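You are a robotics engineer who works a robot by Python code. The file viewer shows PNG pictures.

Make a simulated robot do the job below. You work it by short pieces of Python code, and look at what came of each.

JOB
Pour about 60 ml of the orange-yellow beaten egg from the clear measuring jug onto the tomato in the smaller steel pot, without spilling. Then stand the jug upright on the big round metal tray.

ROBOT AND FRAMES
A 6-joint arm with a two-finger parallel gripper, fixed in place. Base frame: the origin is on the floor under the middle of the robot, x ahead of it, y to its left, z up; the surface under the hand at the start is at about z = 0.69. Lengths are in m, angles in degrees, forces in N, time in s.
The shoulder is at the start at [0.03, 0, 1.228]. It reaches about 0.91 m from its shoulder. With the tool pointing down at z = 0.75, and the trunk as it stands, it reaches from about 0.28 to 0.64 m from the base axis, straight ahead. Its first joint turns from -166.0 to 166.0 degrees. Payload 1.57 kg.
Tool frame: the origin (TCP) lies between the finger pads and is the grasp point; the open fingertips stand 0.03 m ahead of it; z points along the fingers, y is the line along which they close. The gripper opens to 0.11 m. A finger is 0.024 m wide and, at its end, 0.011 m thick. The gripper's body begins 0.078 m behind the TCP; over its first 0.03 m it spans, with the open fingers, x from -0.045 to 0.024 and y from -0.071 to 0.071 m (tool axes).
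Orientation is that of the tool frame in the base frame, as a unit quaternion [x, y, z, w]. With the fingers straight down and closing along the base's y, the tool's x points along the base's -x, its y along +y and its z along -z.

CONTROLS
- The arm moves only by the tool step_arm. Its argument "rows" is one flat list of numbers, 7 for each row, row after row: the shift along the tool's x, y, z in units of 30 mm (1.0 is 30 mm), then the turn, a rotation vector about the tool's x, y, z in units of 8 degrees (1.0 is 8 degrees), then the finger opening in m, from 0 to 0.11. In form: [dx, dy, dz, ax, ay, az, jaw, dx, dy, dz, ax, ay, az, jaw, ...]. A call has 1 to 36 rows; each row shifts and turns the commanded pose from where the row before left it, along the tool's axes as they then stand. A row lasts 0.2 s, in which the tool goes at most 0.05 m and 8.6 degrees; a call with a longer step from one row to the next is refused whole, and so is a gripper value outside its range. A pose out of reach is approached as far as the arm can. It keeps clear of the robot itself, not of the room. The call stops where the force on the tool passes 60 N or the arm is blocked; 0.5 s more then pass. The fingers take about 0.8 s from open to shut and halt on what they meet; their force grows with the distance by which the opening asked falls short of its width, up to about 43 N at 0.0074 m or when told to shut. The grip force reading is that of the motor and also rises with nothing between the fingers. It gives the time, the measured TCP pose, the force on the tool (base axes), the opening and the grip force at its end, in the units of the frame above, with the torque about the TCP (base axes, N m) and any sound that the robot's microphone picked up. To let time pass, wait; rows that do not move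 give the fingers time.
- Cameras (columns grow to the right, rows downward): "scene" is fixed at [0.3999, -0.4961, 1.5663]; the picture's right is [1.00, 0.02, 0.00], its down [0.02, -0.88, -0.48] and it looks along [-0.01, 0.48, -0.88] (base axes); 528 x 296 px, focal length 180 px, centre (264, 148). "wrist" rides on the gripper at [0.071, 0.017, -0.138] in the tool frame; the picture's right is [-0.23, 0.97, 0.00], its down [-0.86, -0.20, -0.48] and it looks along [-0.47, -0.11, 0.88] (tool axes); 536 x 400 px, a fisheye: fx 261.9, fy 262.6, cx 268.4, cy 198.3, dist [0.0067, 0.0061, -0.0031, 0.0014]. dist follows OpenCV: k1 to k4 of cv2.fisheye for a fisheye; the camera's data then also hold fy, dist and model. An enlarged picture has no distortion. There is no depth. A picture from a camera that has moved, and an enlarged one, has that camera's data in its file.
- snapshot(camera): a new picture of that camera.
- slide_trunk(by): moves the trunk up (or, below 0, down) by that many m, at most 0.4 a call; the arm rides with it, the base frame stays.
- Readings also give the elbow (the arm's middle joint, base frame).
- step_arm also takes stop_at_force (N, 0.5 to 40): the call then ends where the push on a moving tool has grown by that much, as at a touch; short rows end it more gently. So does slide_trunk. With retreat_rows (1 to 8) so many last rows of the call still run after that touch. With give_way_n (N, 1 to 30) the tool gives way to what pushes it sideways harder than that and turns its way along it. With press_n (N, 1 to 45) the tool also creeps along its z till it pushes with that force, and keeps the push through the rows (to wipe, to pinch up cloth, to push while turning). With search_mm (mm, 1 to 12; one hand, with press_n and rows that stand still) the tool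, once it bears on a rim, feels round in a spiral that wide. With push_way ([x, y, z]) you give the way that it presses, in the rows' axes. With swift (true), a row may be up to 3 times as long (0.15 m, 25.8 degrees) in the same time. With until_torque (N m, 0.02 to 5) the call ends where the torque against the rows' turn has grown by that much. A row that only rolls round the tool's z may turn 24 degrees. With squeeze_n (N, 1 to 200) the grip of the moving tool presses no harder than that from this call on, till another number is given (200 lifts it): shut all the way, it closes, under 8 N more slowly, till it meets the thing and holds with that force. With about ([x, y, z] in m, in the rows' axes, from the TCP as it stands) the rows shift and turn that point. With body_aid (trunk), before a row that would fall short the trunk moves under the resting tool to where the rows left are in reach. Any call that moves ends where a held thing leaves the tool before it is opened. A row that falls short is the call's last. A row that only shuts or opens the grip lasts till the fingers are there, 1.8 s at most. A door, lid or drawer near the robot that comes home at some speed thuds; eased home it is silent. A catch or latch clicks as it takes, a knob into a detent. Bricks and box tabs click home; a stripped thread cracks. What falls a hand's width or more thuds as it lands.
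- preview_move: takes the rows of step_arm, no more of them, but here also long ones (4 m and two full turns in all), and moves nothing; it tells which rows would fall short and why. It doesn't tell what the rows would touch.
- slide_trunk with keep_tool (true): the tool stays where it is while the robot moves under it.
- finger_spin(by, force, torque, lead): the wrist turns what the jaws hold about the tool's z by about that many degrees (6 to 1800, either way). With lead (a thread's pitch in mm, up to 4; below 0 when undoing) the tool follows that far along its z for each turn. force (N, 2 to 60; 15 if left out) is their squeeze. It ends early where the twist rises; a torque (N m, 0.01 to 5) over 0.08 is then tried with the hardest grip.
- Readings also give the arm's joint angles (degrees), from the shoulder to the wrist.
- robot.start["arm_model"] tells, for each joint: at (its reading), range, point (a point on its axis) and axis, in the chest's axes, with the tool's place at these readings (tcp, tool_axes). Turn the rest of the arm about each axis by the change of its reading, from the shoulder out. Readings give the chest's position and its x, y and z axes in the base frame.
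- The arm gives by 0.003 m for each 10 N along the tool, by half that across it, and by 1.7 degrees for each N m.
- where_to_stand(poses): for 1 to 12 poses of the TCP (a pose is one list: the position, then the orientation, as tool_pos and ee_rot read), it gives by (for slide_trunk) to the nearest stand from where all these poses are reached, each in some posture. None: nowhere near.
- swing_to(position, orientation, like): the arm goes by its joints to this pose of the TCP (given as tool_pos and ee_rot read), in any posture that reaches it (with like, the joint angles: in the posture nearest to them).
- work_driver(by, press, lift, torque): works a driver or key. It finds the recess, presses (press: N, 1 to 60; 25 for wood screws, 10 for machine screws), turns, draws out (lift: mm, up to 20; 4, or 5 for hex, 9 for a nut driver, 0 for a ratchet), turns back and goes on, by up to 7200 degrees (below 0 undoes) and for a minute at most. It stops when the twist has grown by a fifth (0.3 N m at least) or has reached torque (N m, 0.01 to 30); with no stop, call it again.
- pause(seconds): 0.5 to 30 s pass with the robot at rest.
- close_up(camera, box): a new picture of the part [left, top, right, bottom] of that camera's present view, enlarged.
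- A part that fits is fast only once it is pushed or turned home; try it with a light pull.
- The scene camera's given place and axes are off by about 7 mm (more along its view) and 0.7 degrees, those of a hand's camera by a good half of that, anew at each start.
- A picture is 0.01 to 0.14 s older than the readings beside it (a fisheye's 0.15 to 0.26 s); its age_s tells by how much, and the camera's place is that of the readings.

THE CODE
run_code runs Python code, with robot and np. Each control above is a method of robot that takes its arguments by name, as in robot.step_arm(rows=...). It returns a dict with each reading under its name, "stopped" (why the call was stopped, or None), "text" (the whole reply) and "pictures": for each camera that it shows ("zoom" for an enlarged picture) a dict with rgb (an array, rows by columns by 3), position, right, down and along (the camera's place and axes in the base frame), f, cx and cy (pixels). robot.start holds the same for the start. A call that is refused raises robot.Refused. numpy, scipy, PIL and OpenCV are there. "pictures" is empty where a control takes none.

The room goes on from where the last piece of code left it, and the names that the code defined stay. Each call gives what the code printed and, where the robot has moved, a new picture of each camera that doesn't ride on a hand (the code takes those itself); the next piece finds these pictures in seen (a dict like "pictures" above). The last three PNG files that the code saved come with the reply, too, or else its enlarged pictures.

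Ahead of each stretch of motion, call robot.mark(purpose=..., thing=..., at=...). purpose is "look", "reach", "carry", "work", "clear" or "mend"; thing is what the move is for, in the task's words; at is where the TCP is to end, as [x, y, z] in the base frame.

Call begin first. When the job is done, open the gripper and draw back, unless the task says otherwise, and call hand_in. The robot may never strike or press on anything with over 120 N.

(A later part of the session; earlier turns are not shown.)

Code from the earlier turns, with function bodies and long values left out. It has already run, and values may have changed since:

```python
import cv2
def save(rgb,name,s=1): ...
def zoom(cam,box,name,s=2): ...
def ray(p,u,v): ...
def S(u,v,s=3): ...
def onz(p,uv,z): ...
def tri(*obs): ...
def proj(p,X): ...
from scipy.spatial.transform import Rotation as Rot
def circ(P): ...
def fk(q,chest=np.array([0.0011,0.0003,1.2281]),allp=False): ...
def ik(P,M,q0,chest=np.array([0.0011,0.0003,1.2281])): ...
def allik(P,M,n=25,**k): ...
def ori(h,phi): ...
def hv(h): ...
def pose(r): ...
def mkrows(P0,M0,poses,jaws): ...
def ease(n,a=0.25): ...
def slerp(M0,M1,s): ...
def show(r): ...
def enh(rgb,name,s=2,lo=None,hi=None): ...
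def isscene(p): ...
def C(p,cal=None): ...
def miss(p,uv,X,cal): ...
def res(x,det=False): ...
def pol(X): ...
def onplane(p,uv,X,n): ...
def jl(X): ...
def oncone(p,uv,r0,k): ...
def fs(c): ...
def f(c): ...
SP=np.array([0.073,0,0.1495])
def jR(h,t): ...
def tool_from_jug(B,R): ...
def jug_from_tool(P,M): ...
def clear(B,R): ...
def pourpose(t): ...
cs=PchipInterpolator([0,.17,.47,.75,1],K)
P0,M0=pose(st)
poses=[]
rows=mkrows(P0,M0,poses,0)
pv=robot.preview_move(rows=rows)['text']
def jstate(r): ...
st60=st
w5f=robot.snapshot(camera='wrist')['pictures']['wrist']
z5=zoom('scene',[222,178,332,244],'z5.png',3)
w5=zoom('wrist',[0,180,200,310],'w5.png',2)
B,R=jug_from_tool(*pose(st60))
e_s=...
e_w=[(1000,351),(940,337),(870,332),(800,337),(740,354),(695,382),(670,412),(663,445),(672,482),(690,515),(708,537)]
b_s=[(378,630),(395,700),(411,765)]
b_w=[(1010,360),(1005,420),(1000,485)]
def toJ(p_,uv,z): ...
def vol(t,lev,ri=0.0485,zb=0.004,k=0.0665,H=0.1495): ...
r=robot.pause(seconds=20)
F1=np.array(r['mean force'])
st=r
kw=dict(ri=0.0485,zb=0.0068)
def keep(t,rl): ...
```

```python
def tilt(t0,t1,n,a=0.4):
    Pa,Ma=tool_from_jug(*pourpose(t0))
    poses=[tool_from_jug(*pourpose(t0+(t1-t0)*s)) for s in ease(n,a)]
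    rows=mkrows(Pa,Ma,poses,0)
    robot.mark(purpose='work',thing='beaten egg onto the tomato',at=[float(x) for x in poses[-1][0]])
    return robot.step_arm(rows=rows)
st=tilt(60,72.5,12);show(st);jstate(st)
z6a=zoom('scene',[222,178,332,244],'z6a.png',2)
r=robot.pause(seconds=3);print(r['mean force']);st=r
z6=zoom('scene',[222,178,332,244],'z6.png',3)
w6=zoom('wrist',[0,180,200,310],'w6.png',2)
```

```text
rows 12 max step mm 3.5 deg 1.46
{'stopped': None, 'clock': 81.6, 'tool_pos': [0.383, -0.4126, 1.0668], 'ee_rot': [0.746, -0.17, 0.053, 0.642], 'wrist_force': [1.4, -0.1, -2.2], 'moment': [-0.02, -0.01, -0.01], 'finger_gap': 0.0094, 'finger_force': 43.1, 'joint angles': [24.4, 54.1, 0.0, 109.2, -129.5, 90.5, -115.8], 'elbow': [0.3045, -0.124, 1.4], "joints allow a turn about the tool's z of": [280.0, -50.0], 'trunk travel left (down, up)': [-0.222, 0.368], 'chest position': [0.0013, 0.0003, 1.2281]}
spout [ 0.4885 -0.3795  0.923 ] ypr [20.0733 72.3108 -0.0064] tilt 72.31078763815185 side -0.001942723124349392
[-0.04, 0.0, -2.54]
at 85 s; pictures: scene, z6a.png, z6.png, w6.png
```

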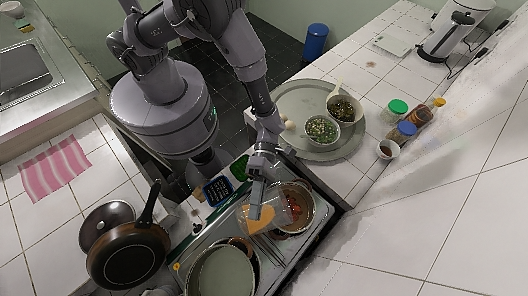

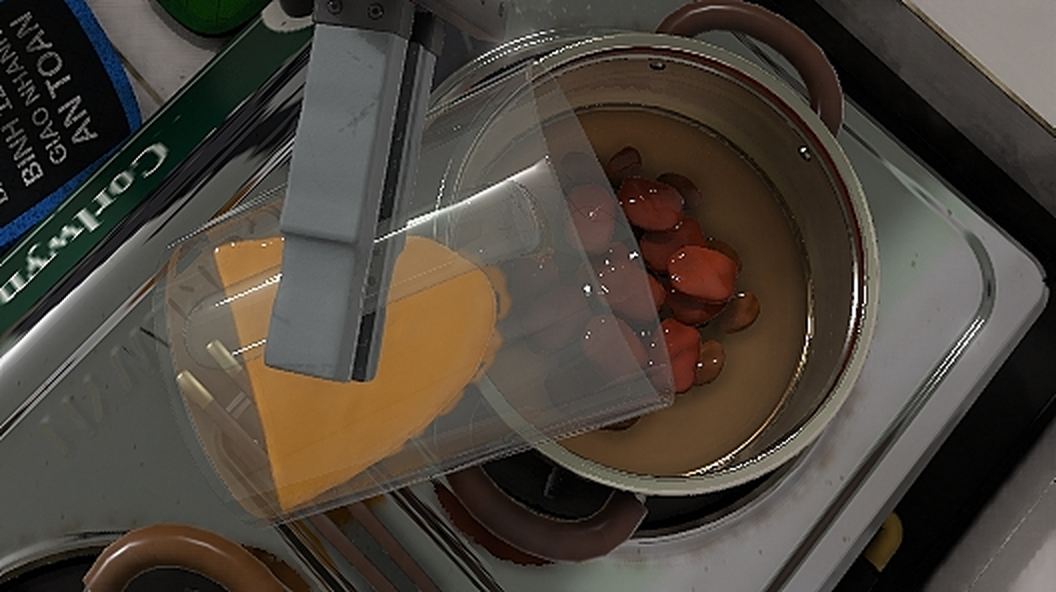

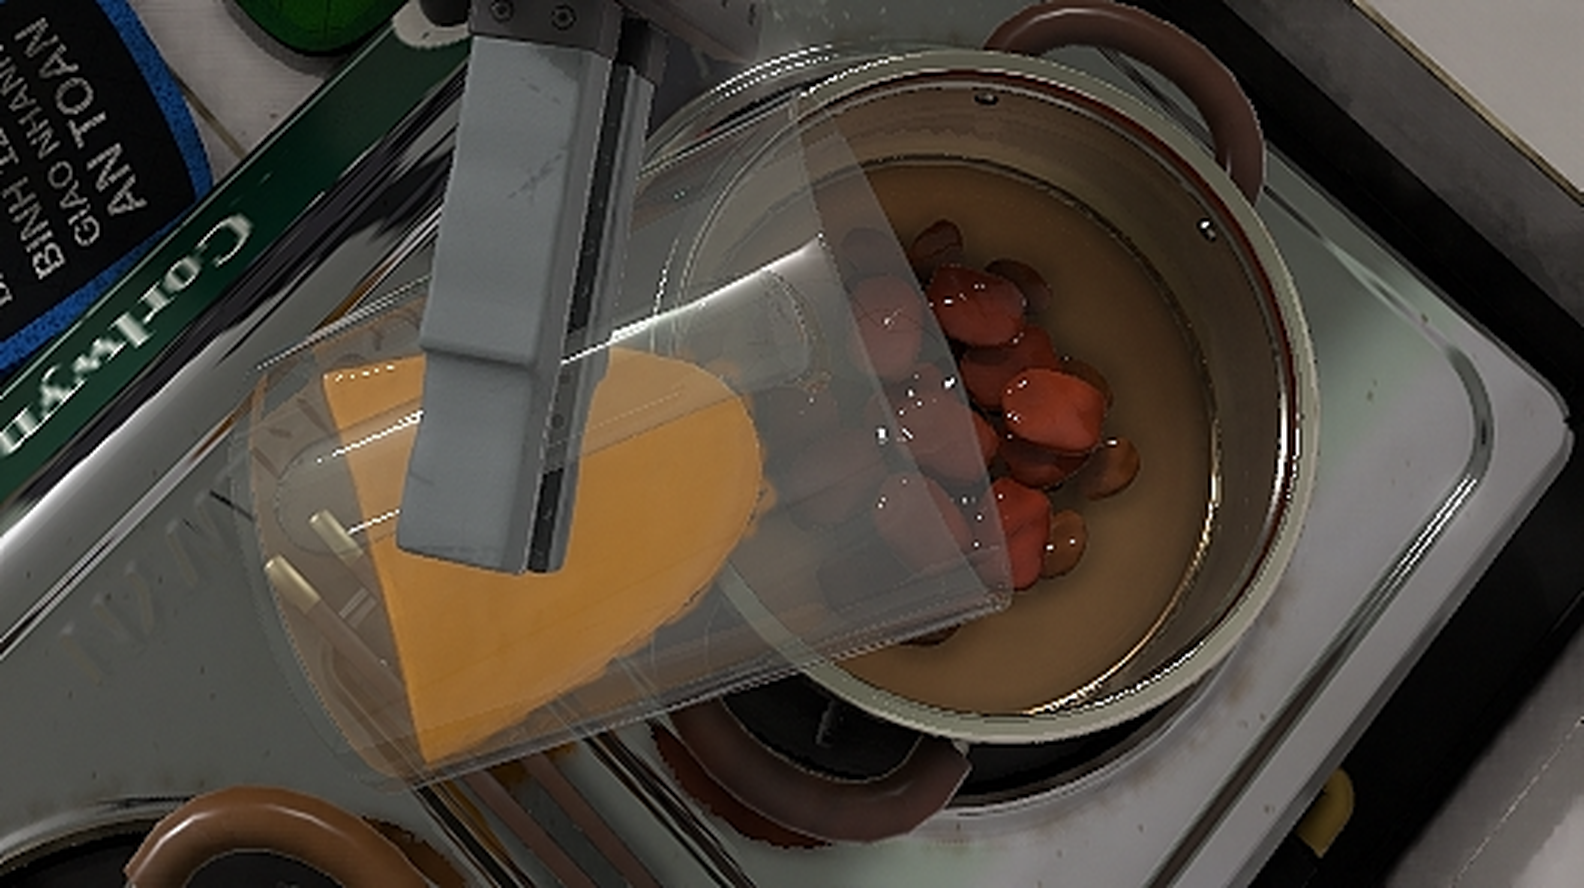

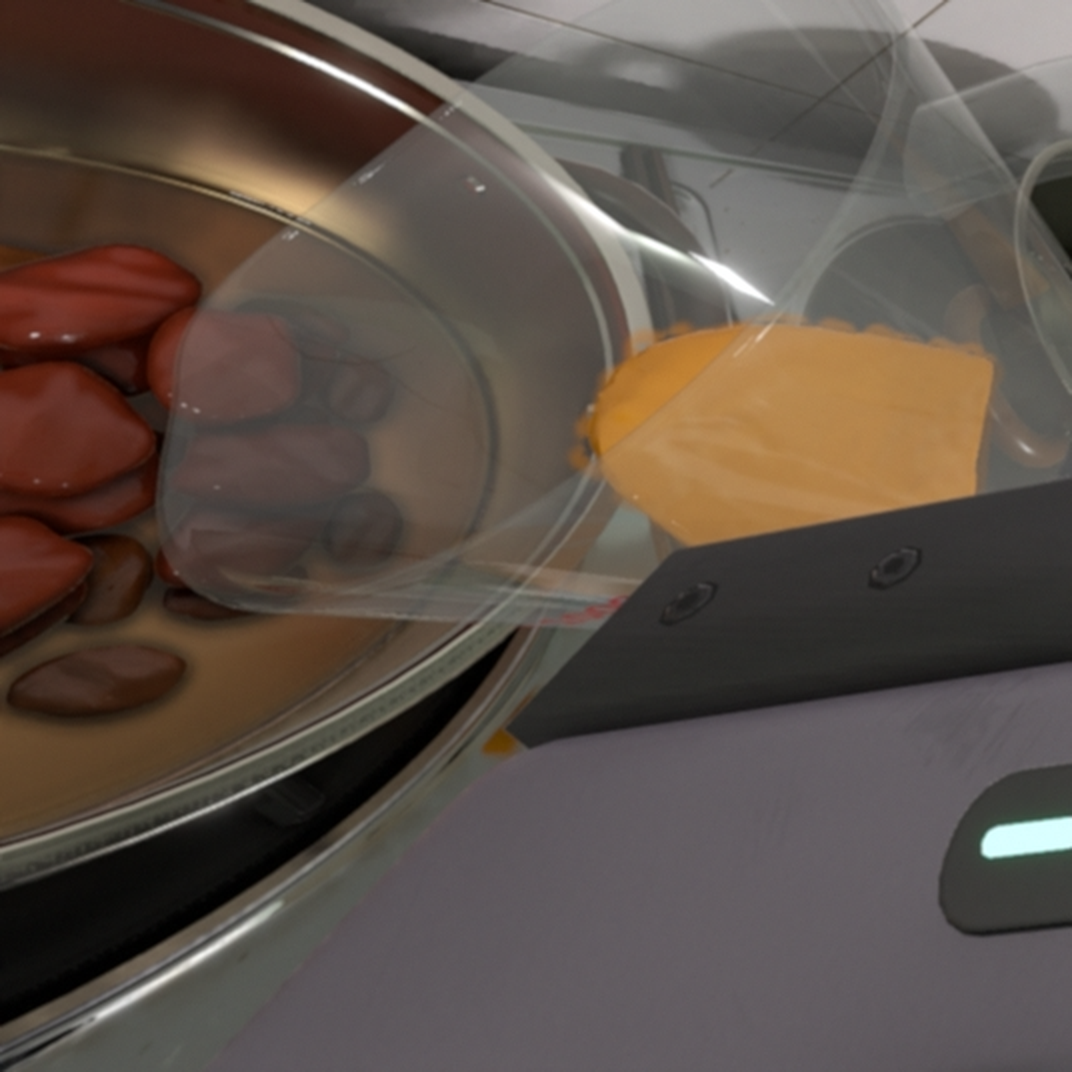

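```python
B,R=jug_from_tool(*pose(st))
def oninner(p,uv,B,R,ri=0.0485,k=0.0665,zb=0.0068):
    o,d=ray(C(p),*uv);t=np.linspace(.03,.9,9000);X=(o+t[:,None]*d-B)@R
    ins=(np.hypot(X[:,0],X[:,1])<ri+k*X[:,2])&(X[:,2]>zb);return X[np.where(ins)[0][-1]]
for q in [(700,372),(745,402),(762,460),(735,545),(424,762),(323,375),(372,560)]:
    X=oninner(z6,S(*q),B,R);print('s',X,(B+R@X)[2])
for q in [(650,350),(605,385),(593,420),(600,460),(992,365),(978,480)]:
    X=oninner(w6,S(*q,2),B,R);print('w',X,(B+R@X)[2])
z7=zoom('scene',[236,188,306,240],'z7.png',3)
w7=zoom('wrist',[50,185,200,300],'w7.png',2)
print(robot.snapshot(camera='scene').get('clock'))
```

```text
s [0.0508 0.02   0.0922] 0.9268742972817525
s [0.0542 0.0096 0.0999] 0.9258774588706442
s [ 0.0548 -0.0048  0.099 ] 0.9250398610328965
s [ 0.0498 -0.0214  0.0866] 0.9260528817302234
s [ 0.0174 -0.0434  0.0068] 0.9325162760510141
s [0.0123 0.0476 0.0099] 0.9384801933929279
s [0.0195 0.0033 0.0068] 0.930645850304845
w [ 0.0528 -0.0146  0.0946] 0.9256512928823638
w [ 0.055  -0.0033  0.0994] 0.9249828717006539
w [0.0547 0.0055 0.099 ] 0.9251295376054236
w [0.053  0.0142 0.0956] 0.9257618418133096
w [ 0.0171 -0.0453  0.0068] 0.9328425259418895
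w [ 0.0179 -0.0019  0.0068] 0.9321150600423329
None
at 85 s; pictures: z7.png, w7.png
```

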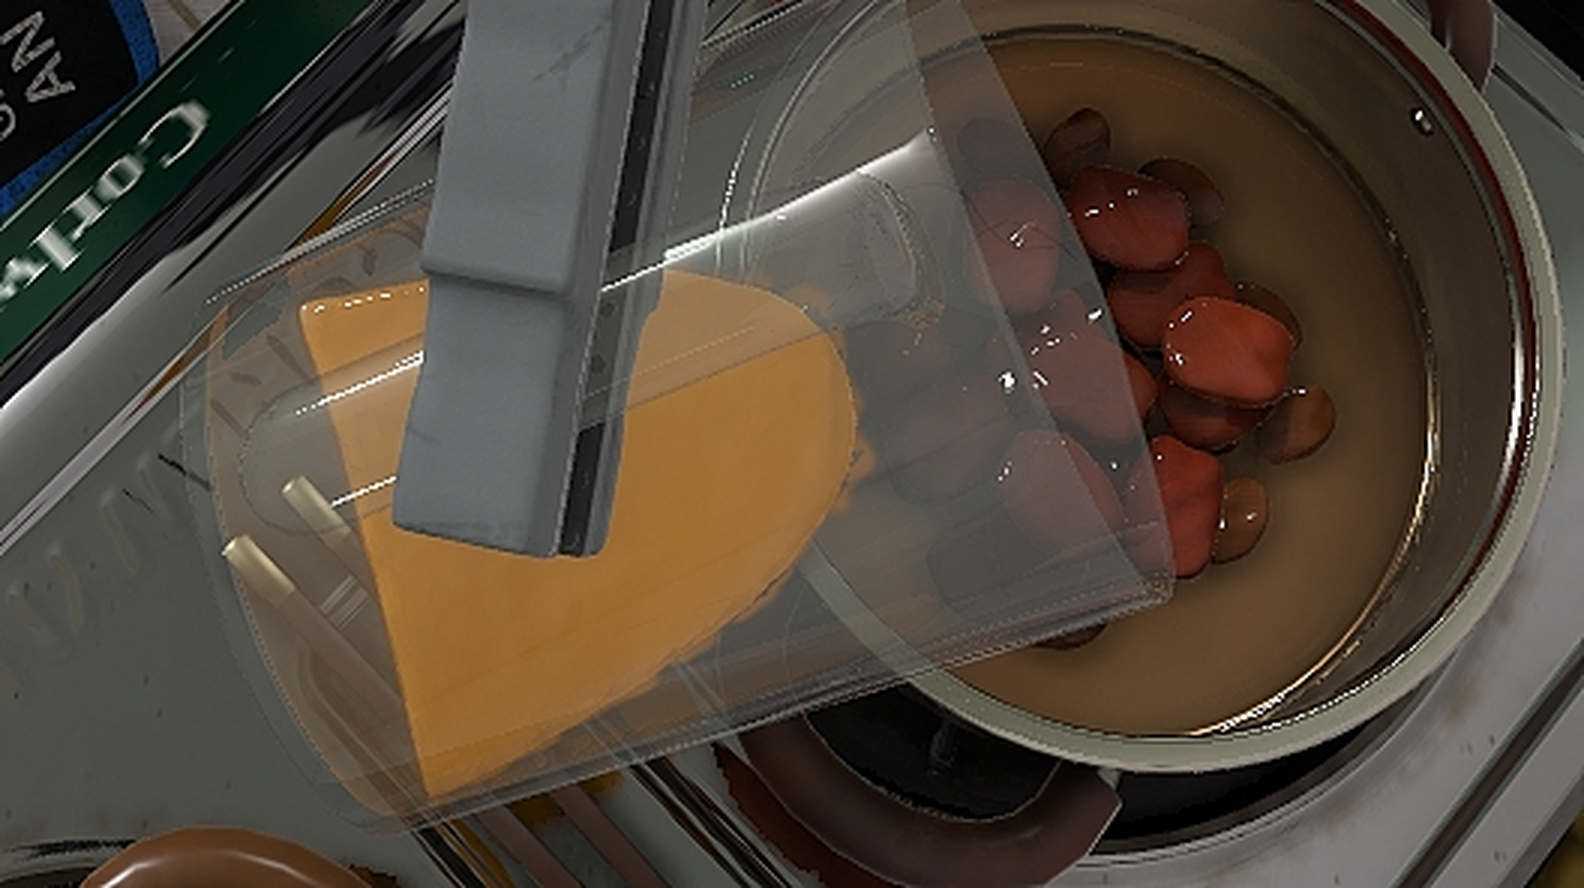

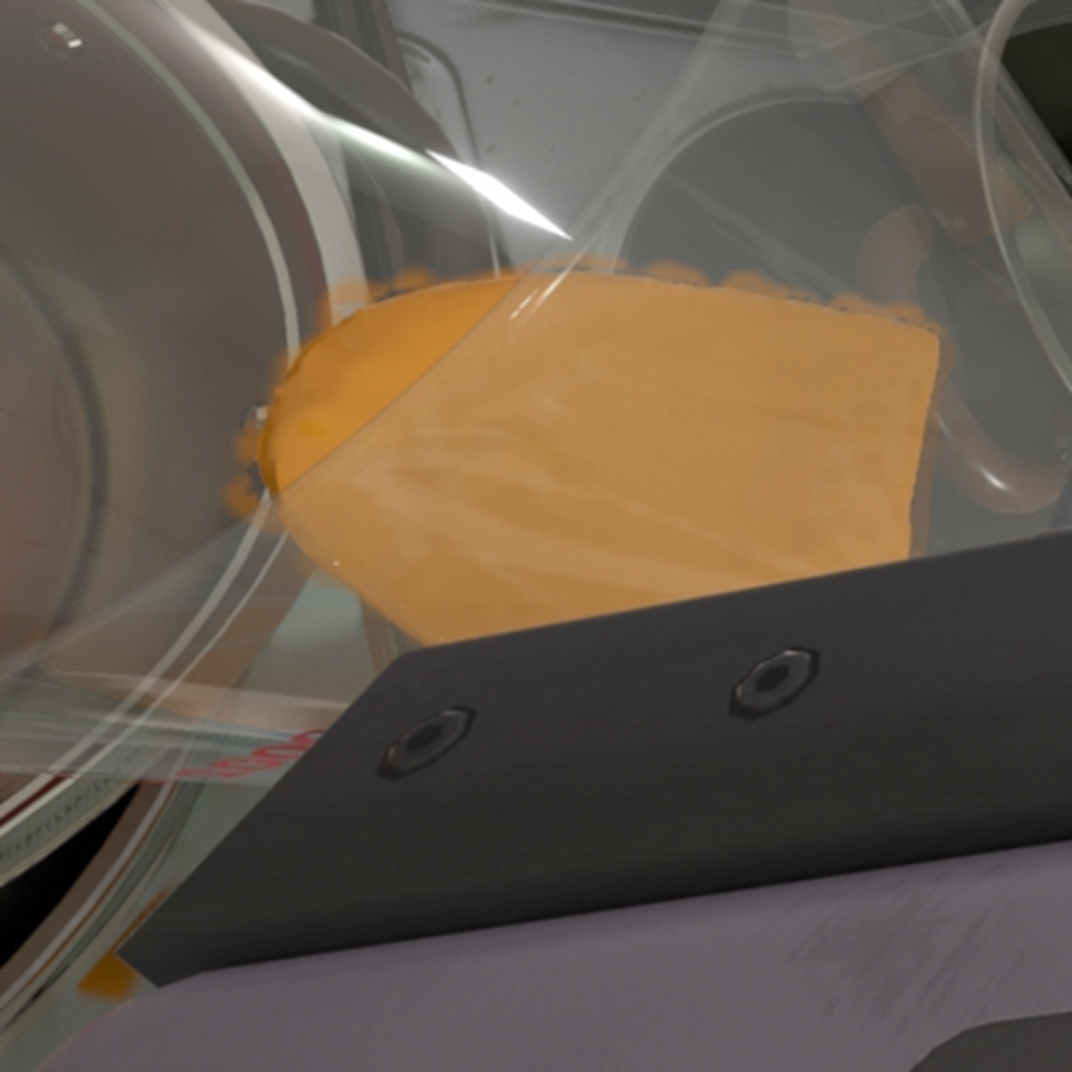

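```python
def mont(ims,name,cols=2,s=1.5):
    ims=[np.asarray(i) for i in ims]
    while len(ims)%cols: ims.append(ims[0]*0)
    save(np.vstack([np.hstack(ims[i:i+cols]) for i in range(0,len(ims),cols)]),name,s)
def zs(): return robot.close_up(camera='scene',box=[236,180,326,236])['pictures']['zoom']
st=tilt(72.5,80.5,10);jstate(st);print(st['clock'])
seq=[zs()]
for i in range(3):
    st=robot.pause(seconds=0.7);print(st['clock'],st['mean force']);seq.append(zs())
mont([z['rgb'] for z in seq],'m8.png')
w8=zoom('wrist',[0,180,200,310],'w8.png',2)
```

```text
rows 10 max step mm 3.0 deg 1.12
spout [ 0.4901 -0.3789  0.9121] ypr [21.9267 80.1819  1.8301] tilt 80.18695252966631 side 0.3120131913081025
87.4
88.4 [-0.19, 0.1, -2.74]
89.3 [-0.13, 0.08, -2.19]
90.1 [-0.14, 0.1, -2.19]
at 90 s; pictures: scene, m8.png, w8.png
```

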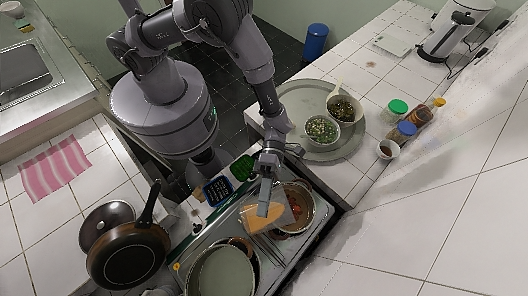

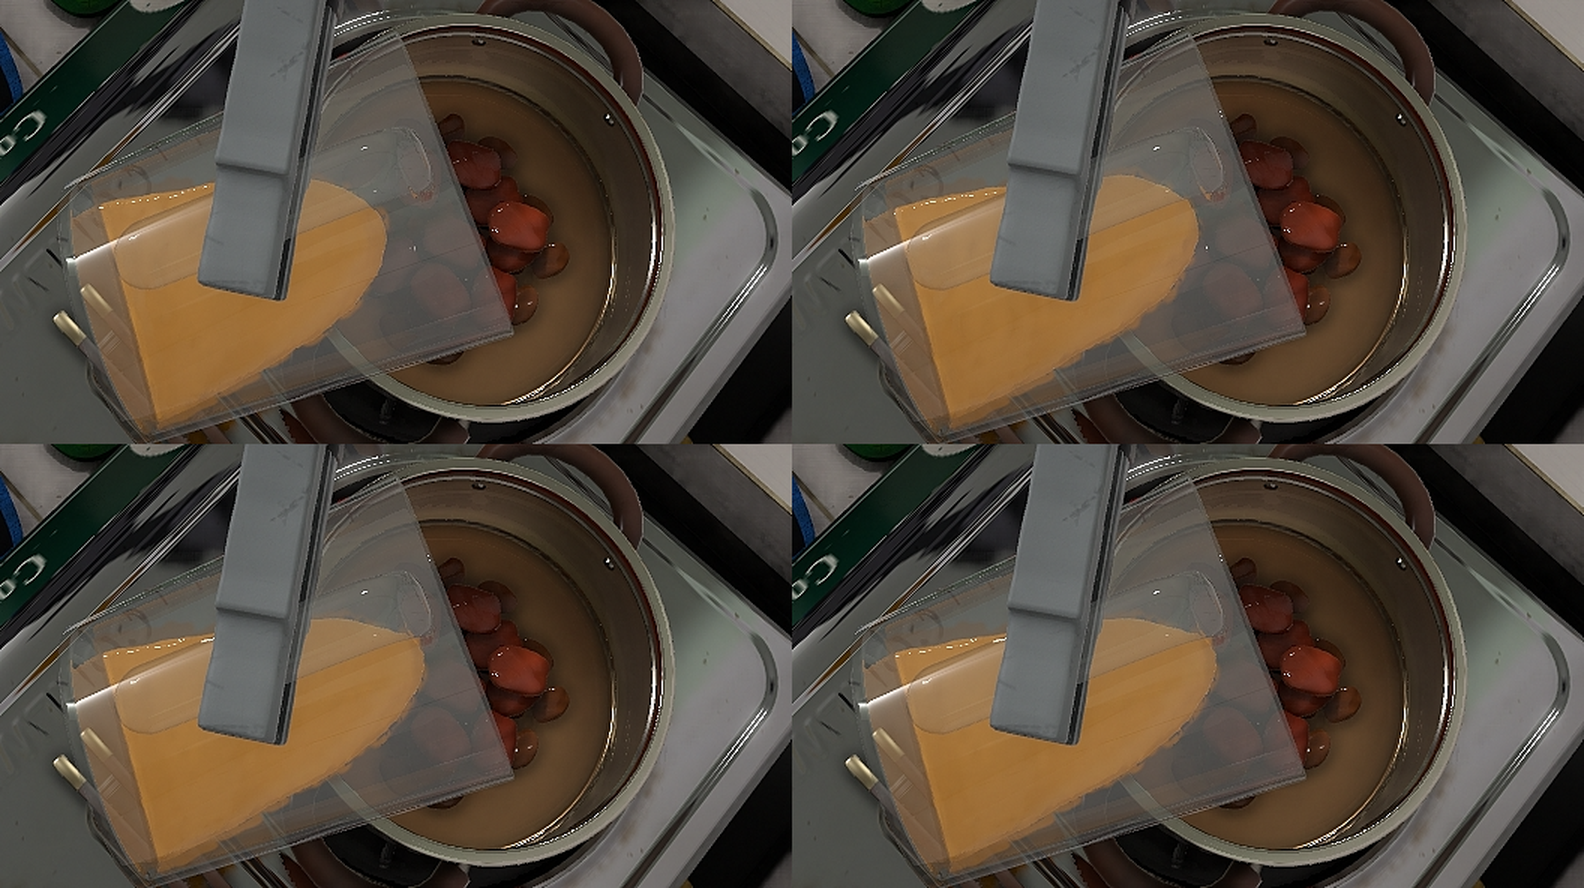

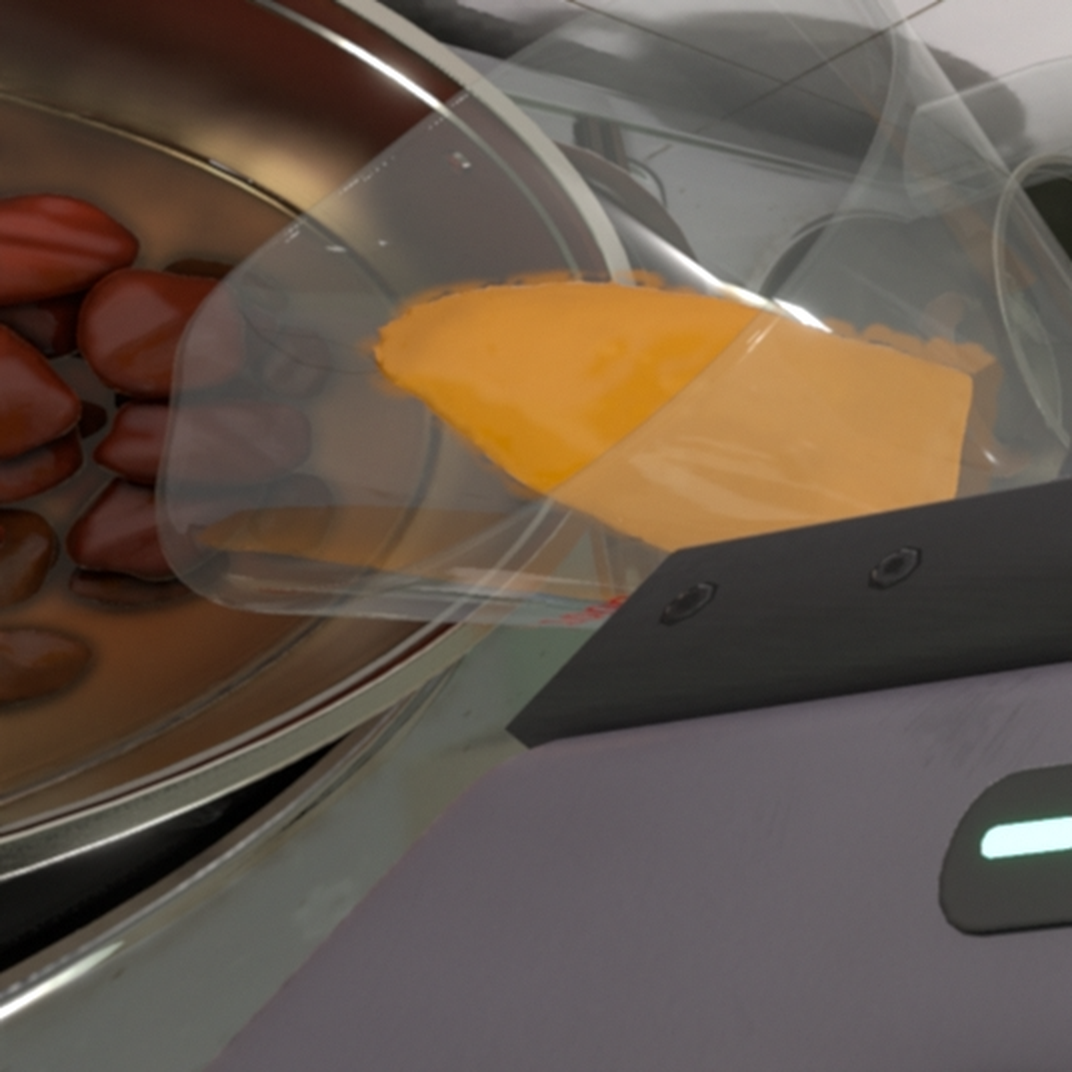

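```python
def zw(): return robot.close_up(camera='wrist',box=[0,180,200,310])['pictures']['zoom']
seq=[zw()]
for i in range(3):
    st=robot.pause(seconds=1.5);print(st['clock'],st['mean force'],st['moment']);seq.append(zw())
mont([z['rgb'][60:360] for z in seq],'m9.png')
z9=zs();save(z9['rgb'],'z9.png',3)
```

```text
91.6 [-0.16, 0.39, -2.62] [0.01, 0.02, 0.01]
93.1 [0.15, 0.01, -2.46] [0.01, 0.03, 0.0]
94.6 [0.25, -0.19, -2.38] [-0.01, -0.01, -0.03]
at 95 s; pictures: scene, m9.png, z9.png
```

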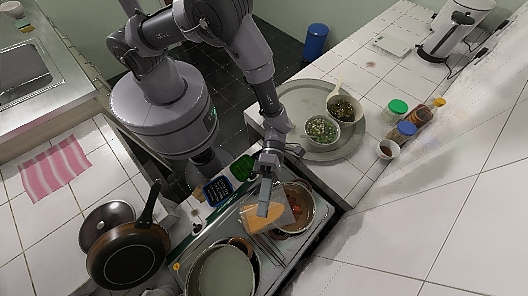

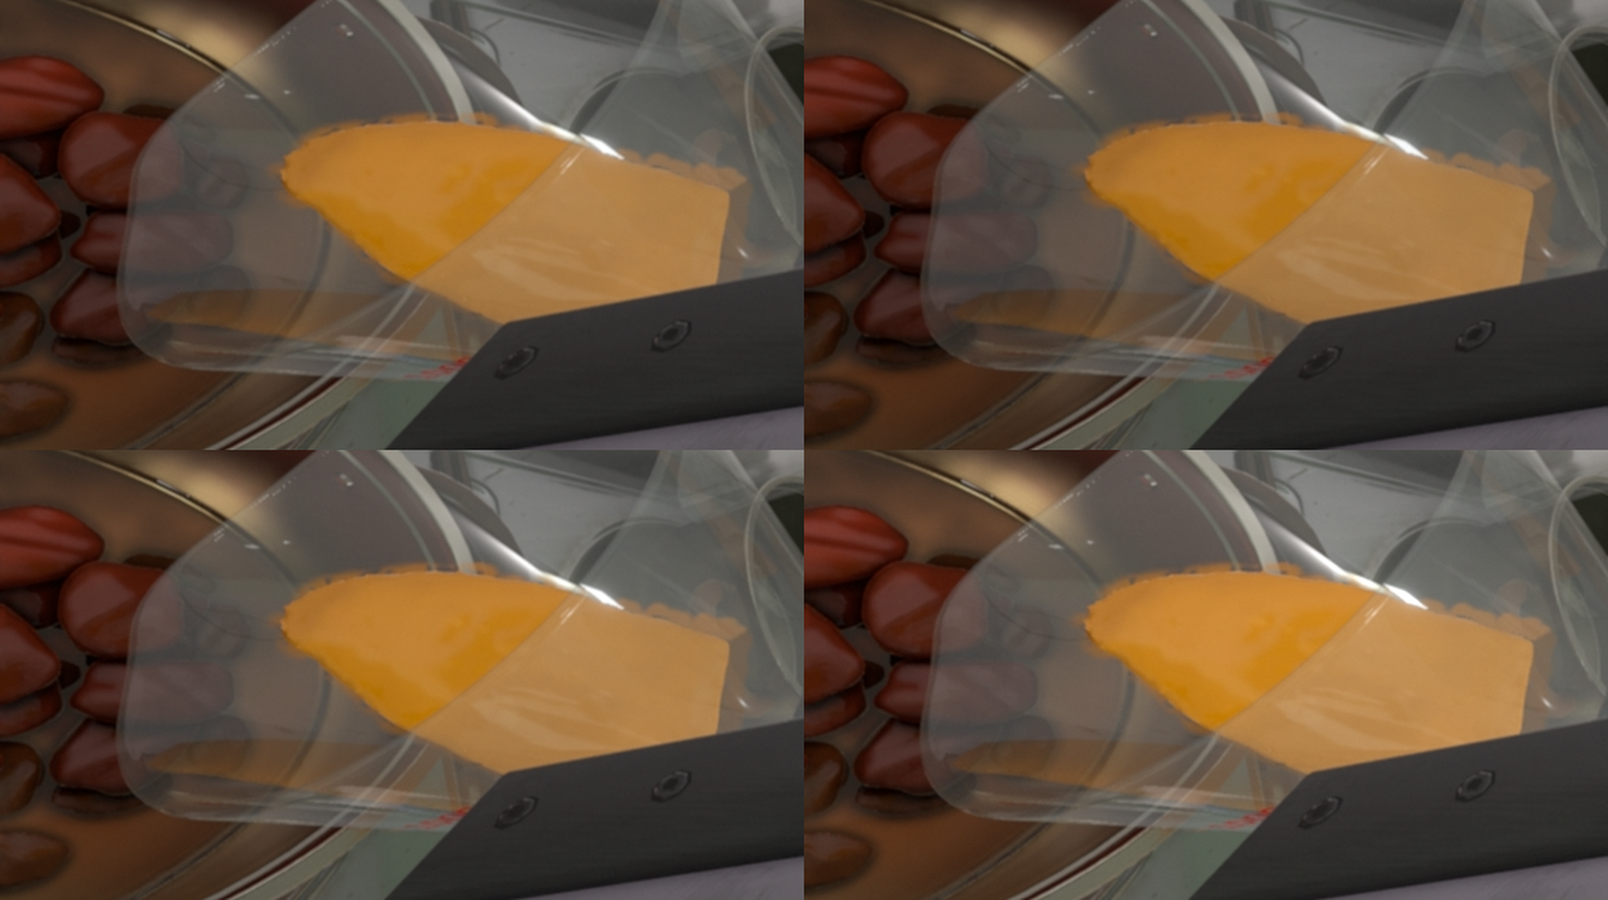

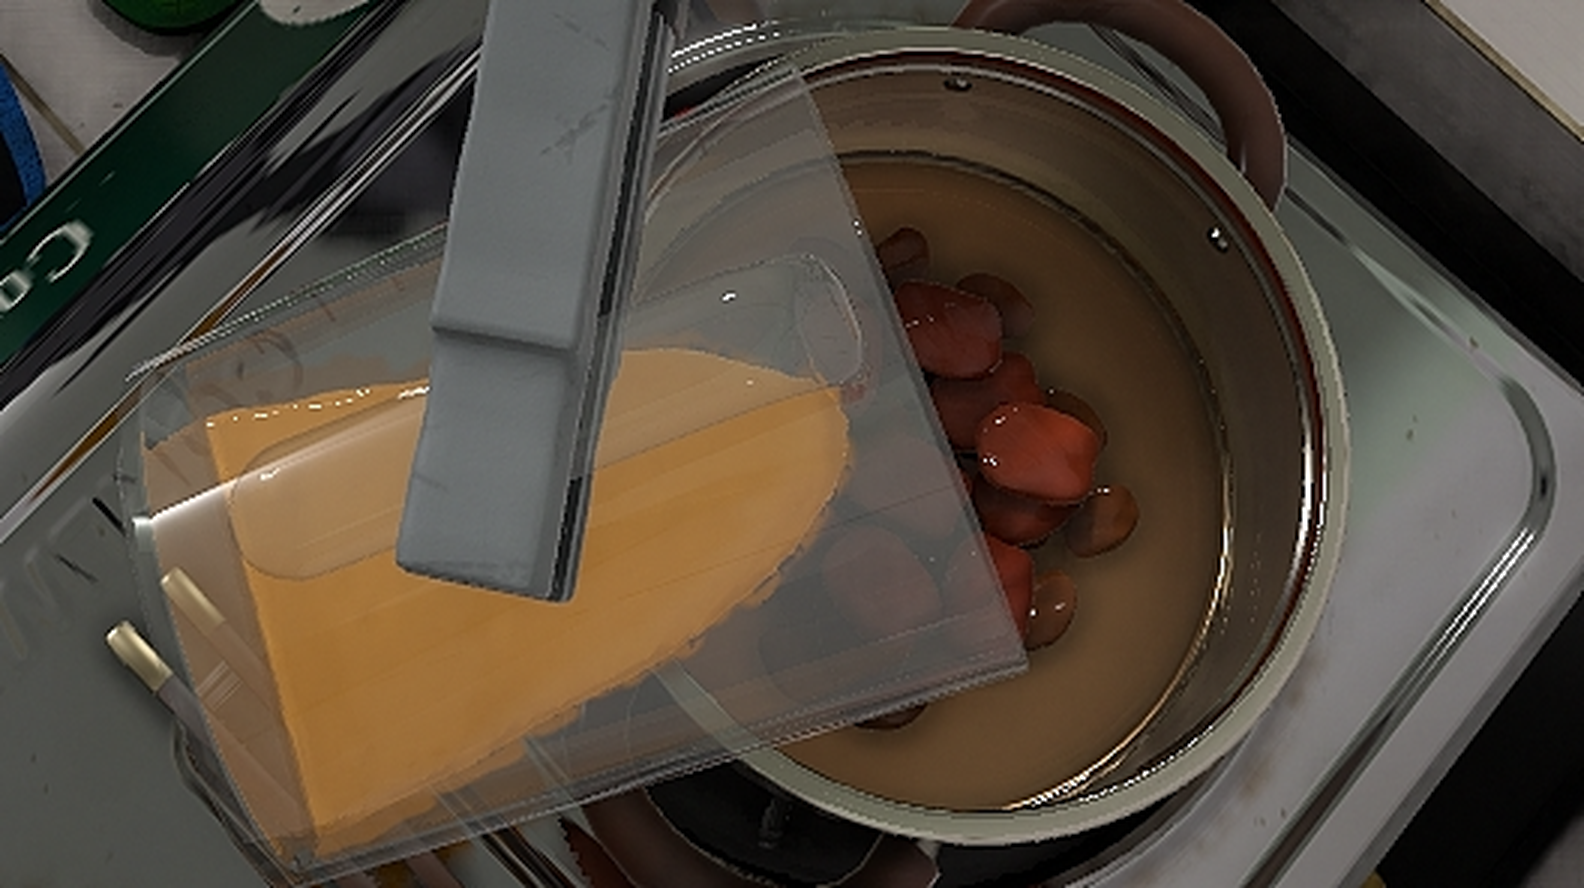

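```python
def estvol(p,r,dbg=None):
    B,R=jug_from_tool(*pose(r));c=C(p);rgb=cv2.GaussianBlur(np.asarray(p['rgb']).astype(np.float32),(0,0),0.7)
    score=rgb[...,0]-rgb[...,2]
    zz=np.linspace(0.010,0.125,24);ang=np.radians(np.linspace(0,100,300));out=[];uvs=[]
    for z in zz:
        rr=0.0485+0.0665*z;X=np.c_[rr*np.cos(ang),-rr*np.sin(ang),z+0*ang]@R.T+B;uv=proj(c,X).astype(np.float32)
        v=cv2.remap(score,uv[:,:1],uv[:,1:],cv2.INTER_LINEAR).ravel();ok=np.where(v>85)[0]
        i=ok[-1] if len(ok) else 0
        out.append((rr,ang[i]));uvs.append(uv[i])
    rr,a=np.array(out).T;A=rr**2*(a-np.sin(a)*np.cos(a));V=(np.trapezoid(A,zz)+A[0]*0.0032)*1e6
    if dbg:
        im=np.ascontiguousarray(p['rgb']).astype(np.uint8).copy()
        for u in uvs: cv2.circle(im,(int(round(u[0])),int(round(u[1]))),1,(0,0,255),-1)
        save(im,dbg,2)
    return round(V,1),(rr*(1-np.cos(a))*1000)[::3].round(1)
print(estvol(w5,st60));print(estvol(seq[-1],st))
st=tilt(80.5,83,4);jstate(st);print(st['clock'])
seq=[zw()];print(estvol(seq[-1],st))
for i in range(5):
    st=robot.pause(seconds=1.0);seq.append(zw());print(st['clock'],st['mean force'],estvol(seq[-1],st,'dbg.png'))
mont([z['rgb'][60:360] for z in seq],'m9.png',s=1.3)
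z9=zs();save(z9['rgb'],'z9.png',3)
```

```text
(np.float64(95.0), array([37.8, 30.5, 22.9, 15.2,  7.6,  0. ,  0. ,  0. ]))
(np.float64(81.7), array([24. , 21. , 18.2, 14.5, 12.3, 11.2,  7.8,  4.5]))
rows 4 max step mm 2.6 deg 0.85
spout [ 0.489  -0.3796  0.9115] ypr [19.7165 82.6899 -0.394 ] tilt 82.69008442488355 side -0.05012641373301104
95.6
(np.float64(76.6), array([22.5, 19.2, 16.6, 14.7, 11.9, 10.8,  8.6,  5. ]))
97.0 [0.09, 0.03, -2.47] (np.float64(73.3), array([20.2, 17.8, 16.4, 13.5, 11.9, 11.4,  9. ,  6. ]))
98.8 [-0.16, -0.11, -2.11] (np.float64(50.1), array([13.3, 10.7, 10.4,  9.7, 10.8, 11. ,  8.8,  6.9]))
100.7 [-0.18, 0.03, -1.93] (np.float64(65.1), array([17.9, 15.6, 13.8, 12.5, 11.9, 11.2,  8.8,  6.5]))
102.5 [-0.23, -0.19, -2.5] (np.float64(63.8), array([17.7, 15.2, 13.6, 12.3, 11.7, 11.2,  8.8,  6.3]))
104.3 [0.08, 0.25, -2.08] (np.float64(62.8), array([17.7, 15. , 13.4, 12.1, 11.7, 11.2,  8.6,  6.3]))
at 106 s; pictures: scene, dbg.png, m9.png, z9.png
```

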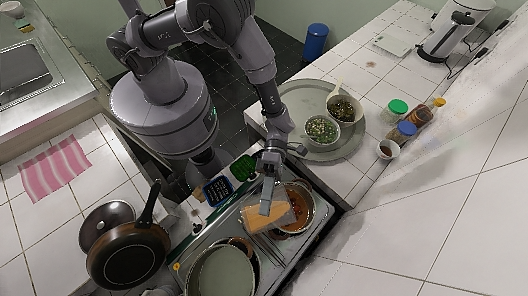

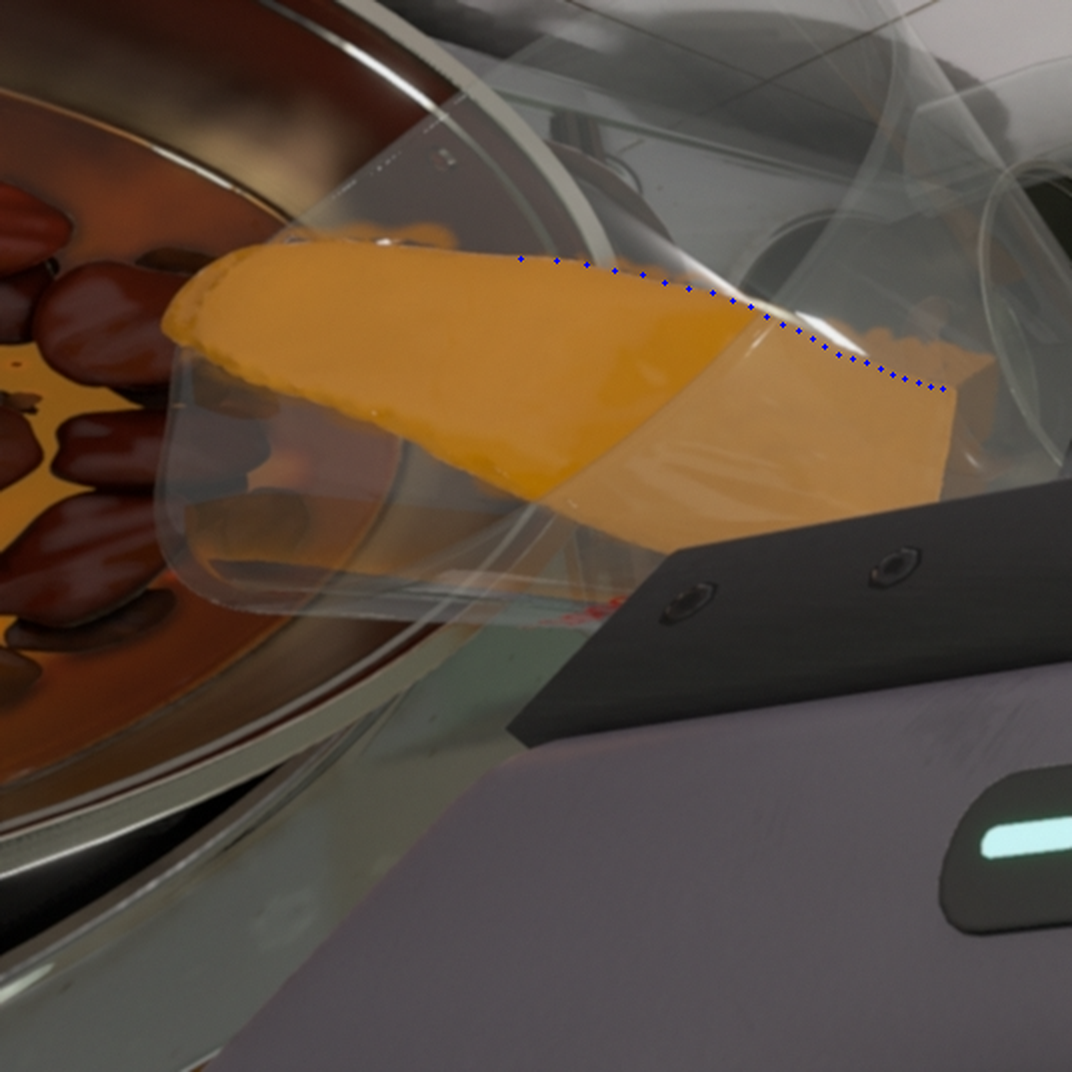

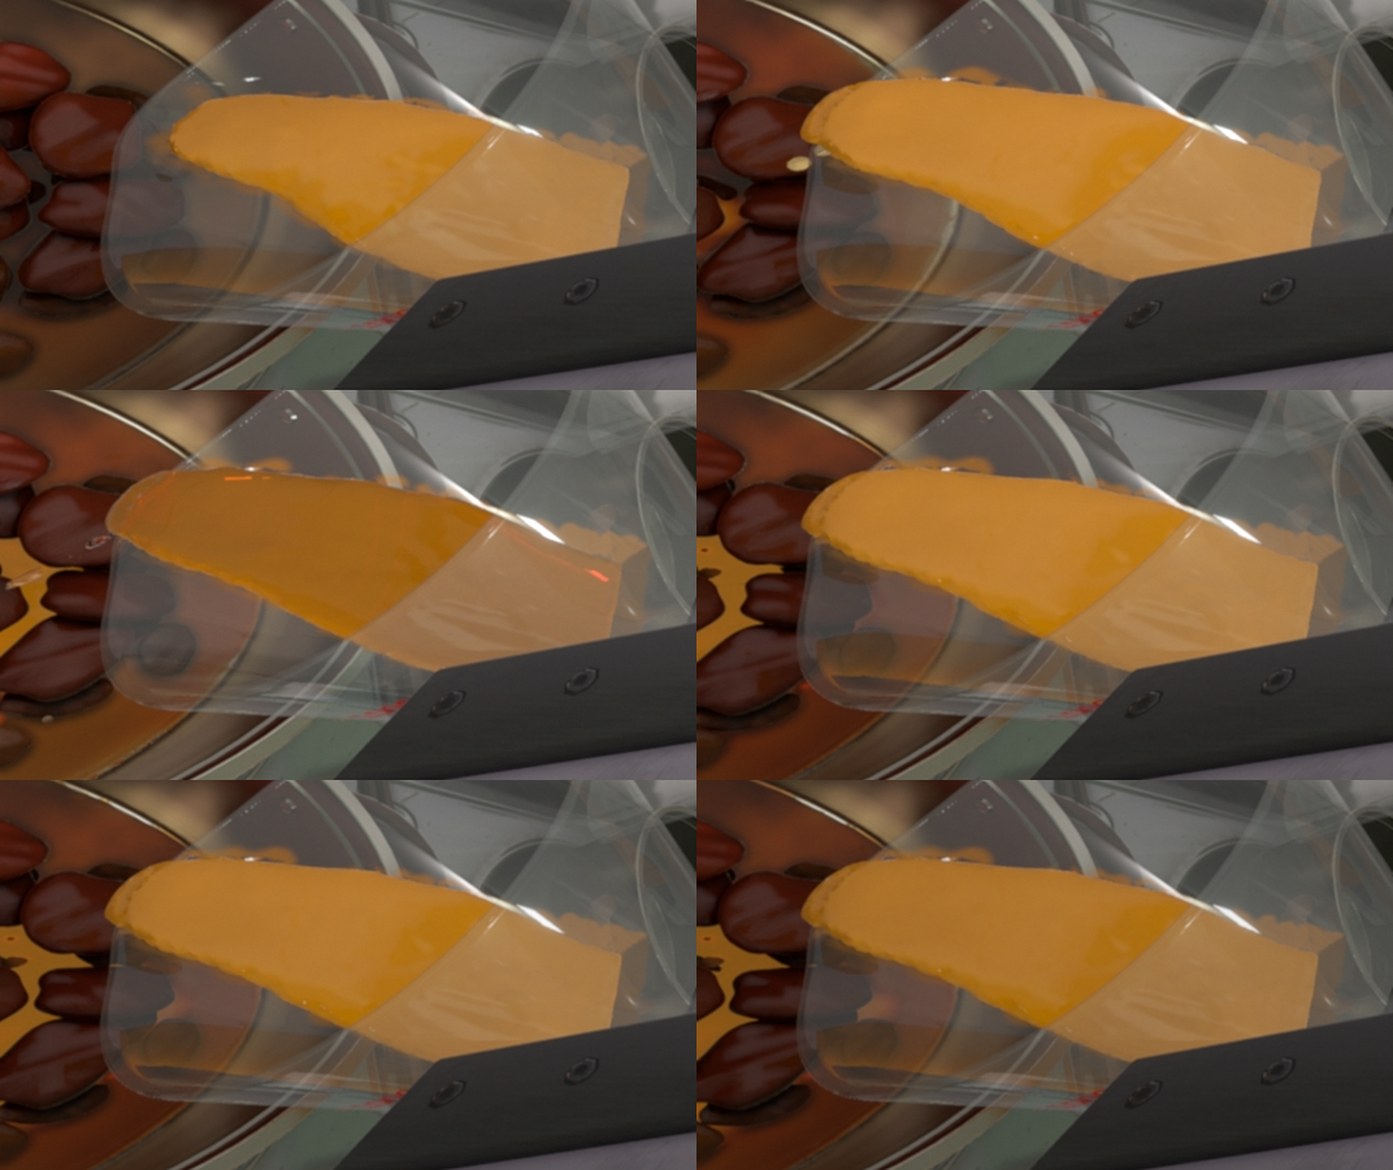

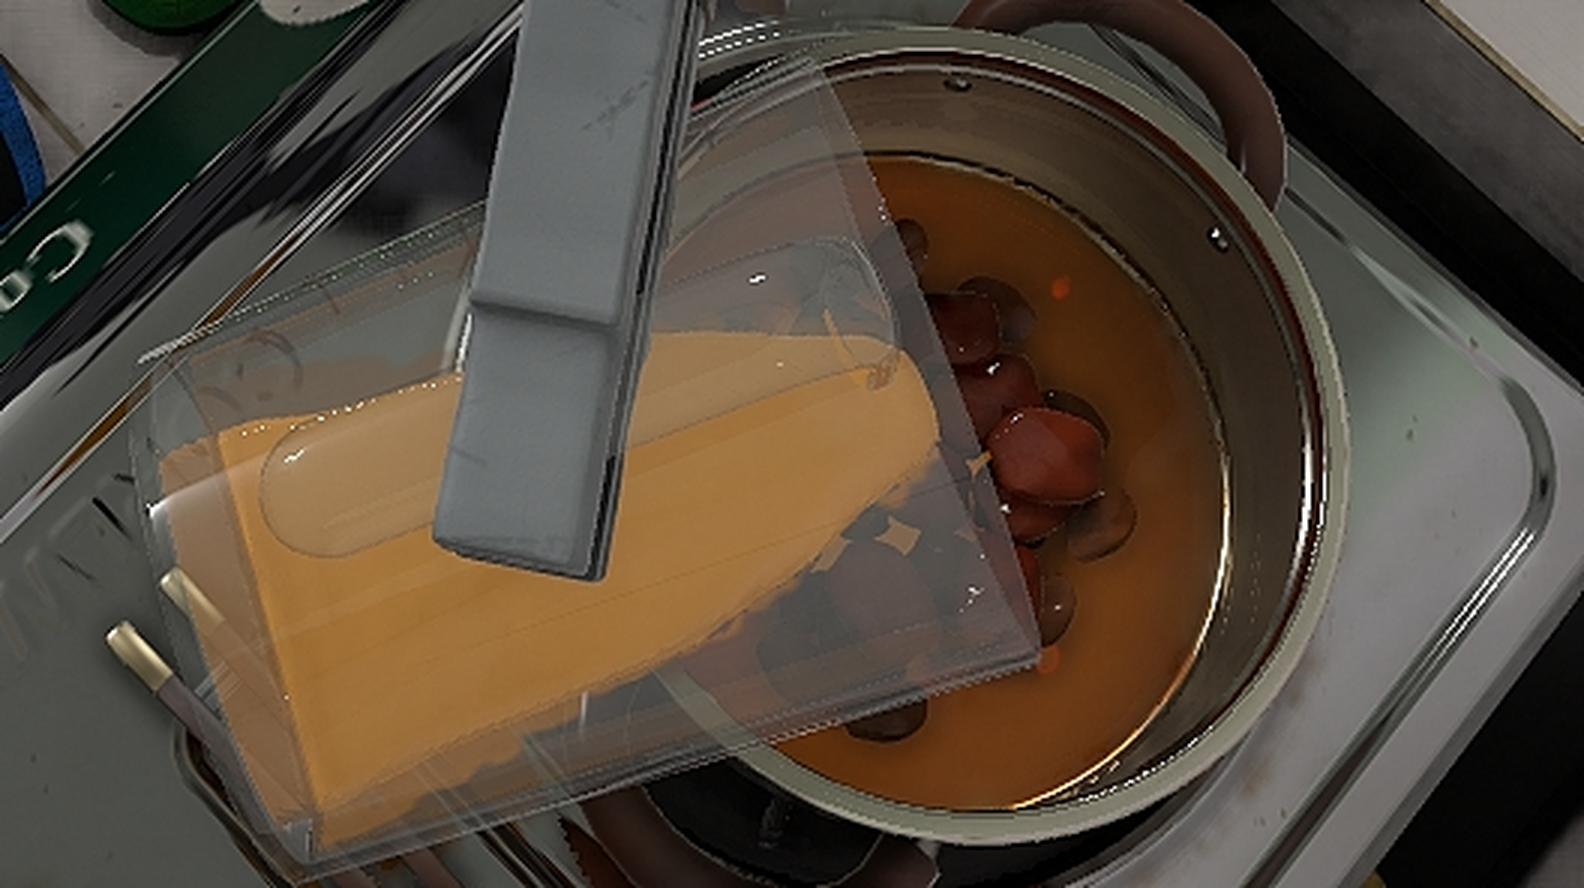

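```python
st=robot.pause(seconds=20);print(st['clock'],st['mean force']);jstate(st)
wq=zw();print(estvol(wq,st,'dbg.png'))
log=[(82.7,st['mean force'][2],wq,st)]
z9=zs();save(z9['rgb'],'z9.png',3)
```

```text
129.6 [0.11, -0.05, -2.36]
spout [ 0.4887 -0.3799  0.9112] ypr [19.956  82.7639 -0.0743] tilt 82.76391354387452 side -0.00936319348354572
(np.float64(62.2), array([17.7, 14.8, 13.4, 12.1, 11.7, 11. ,  8.4,  6.2]))
at 130 s; pictures: scene, dbg.png, z9.png
```

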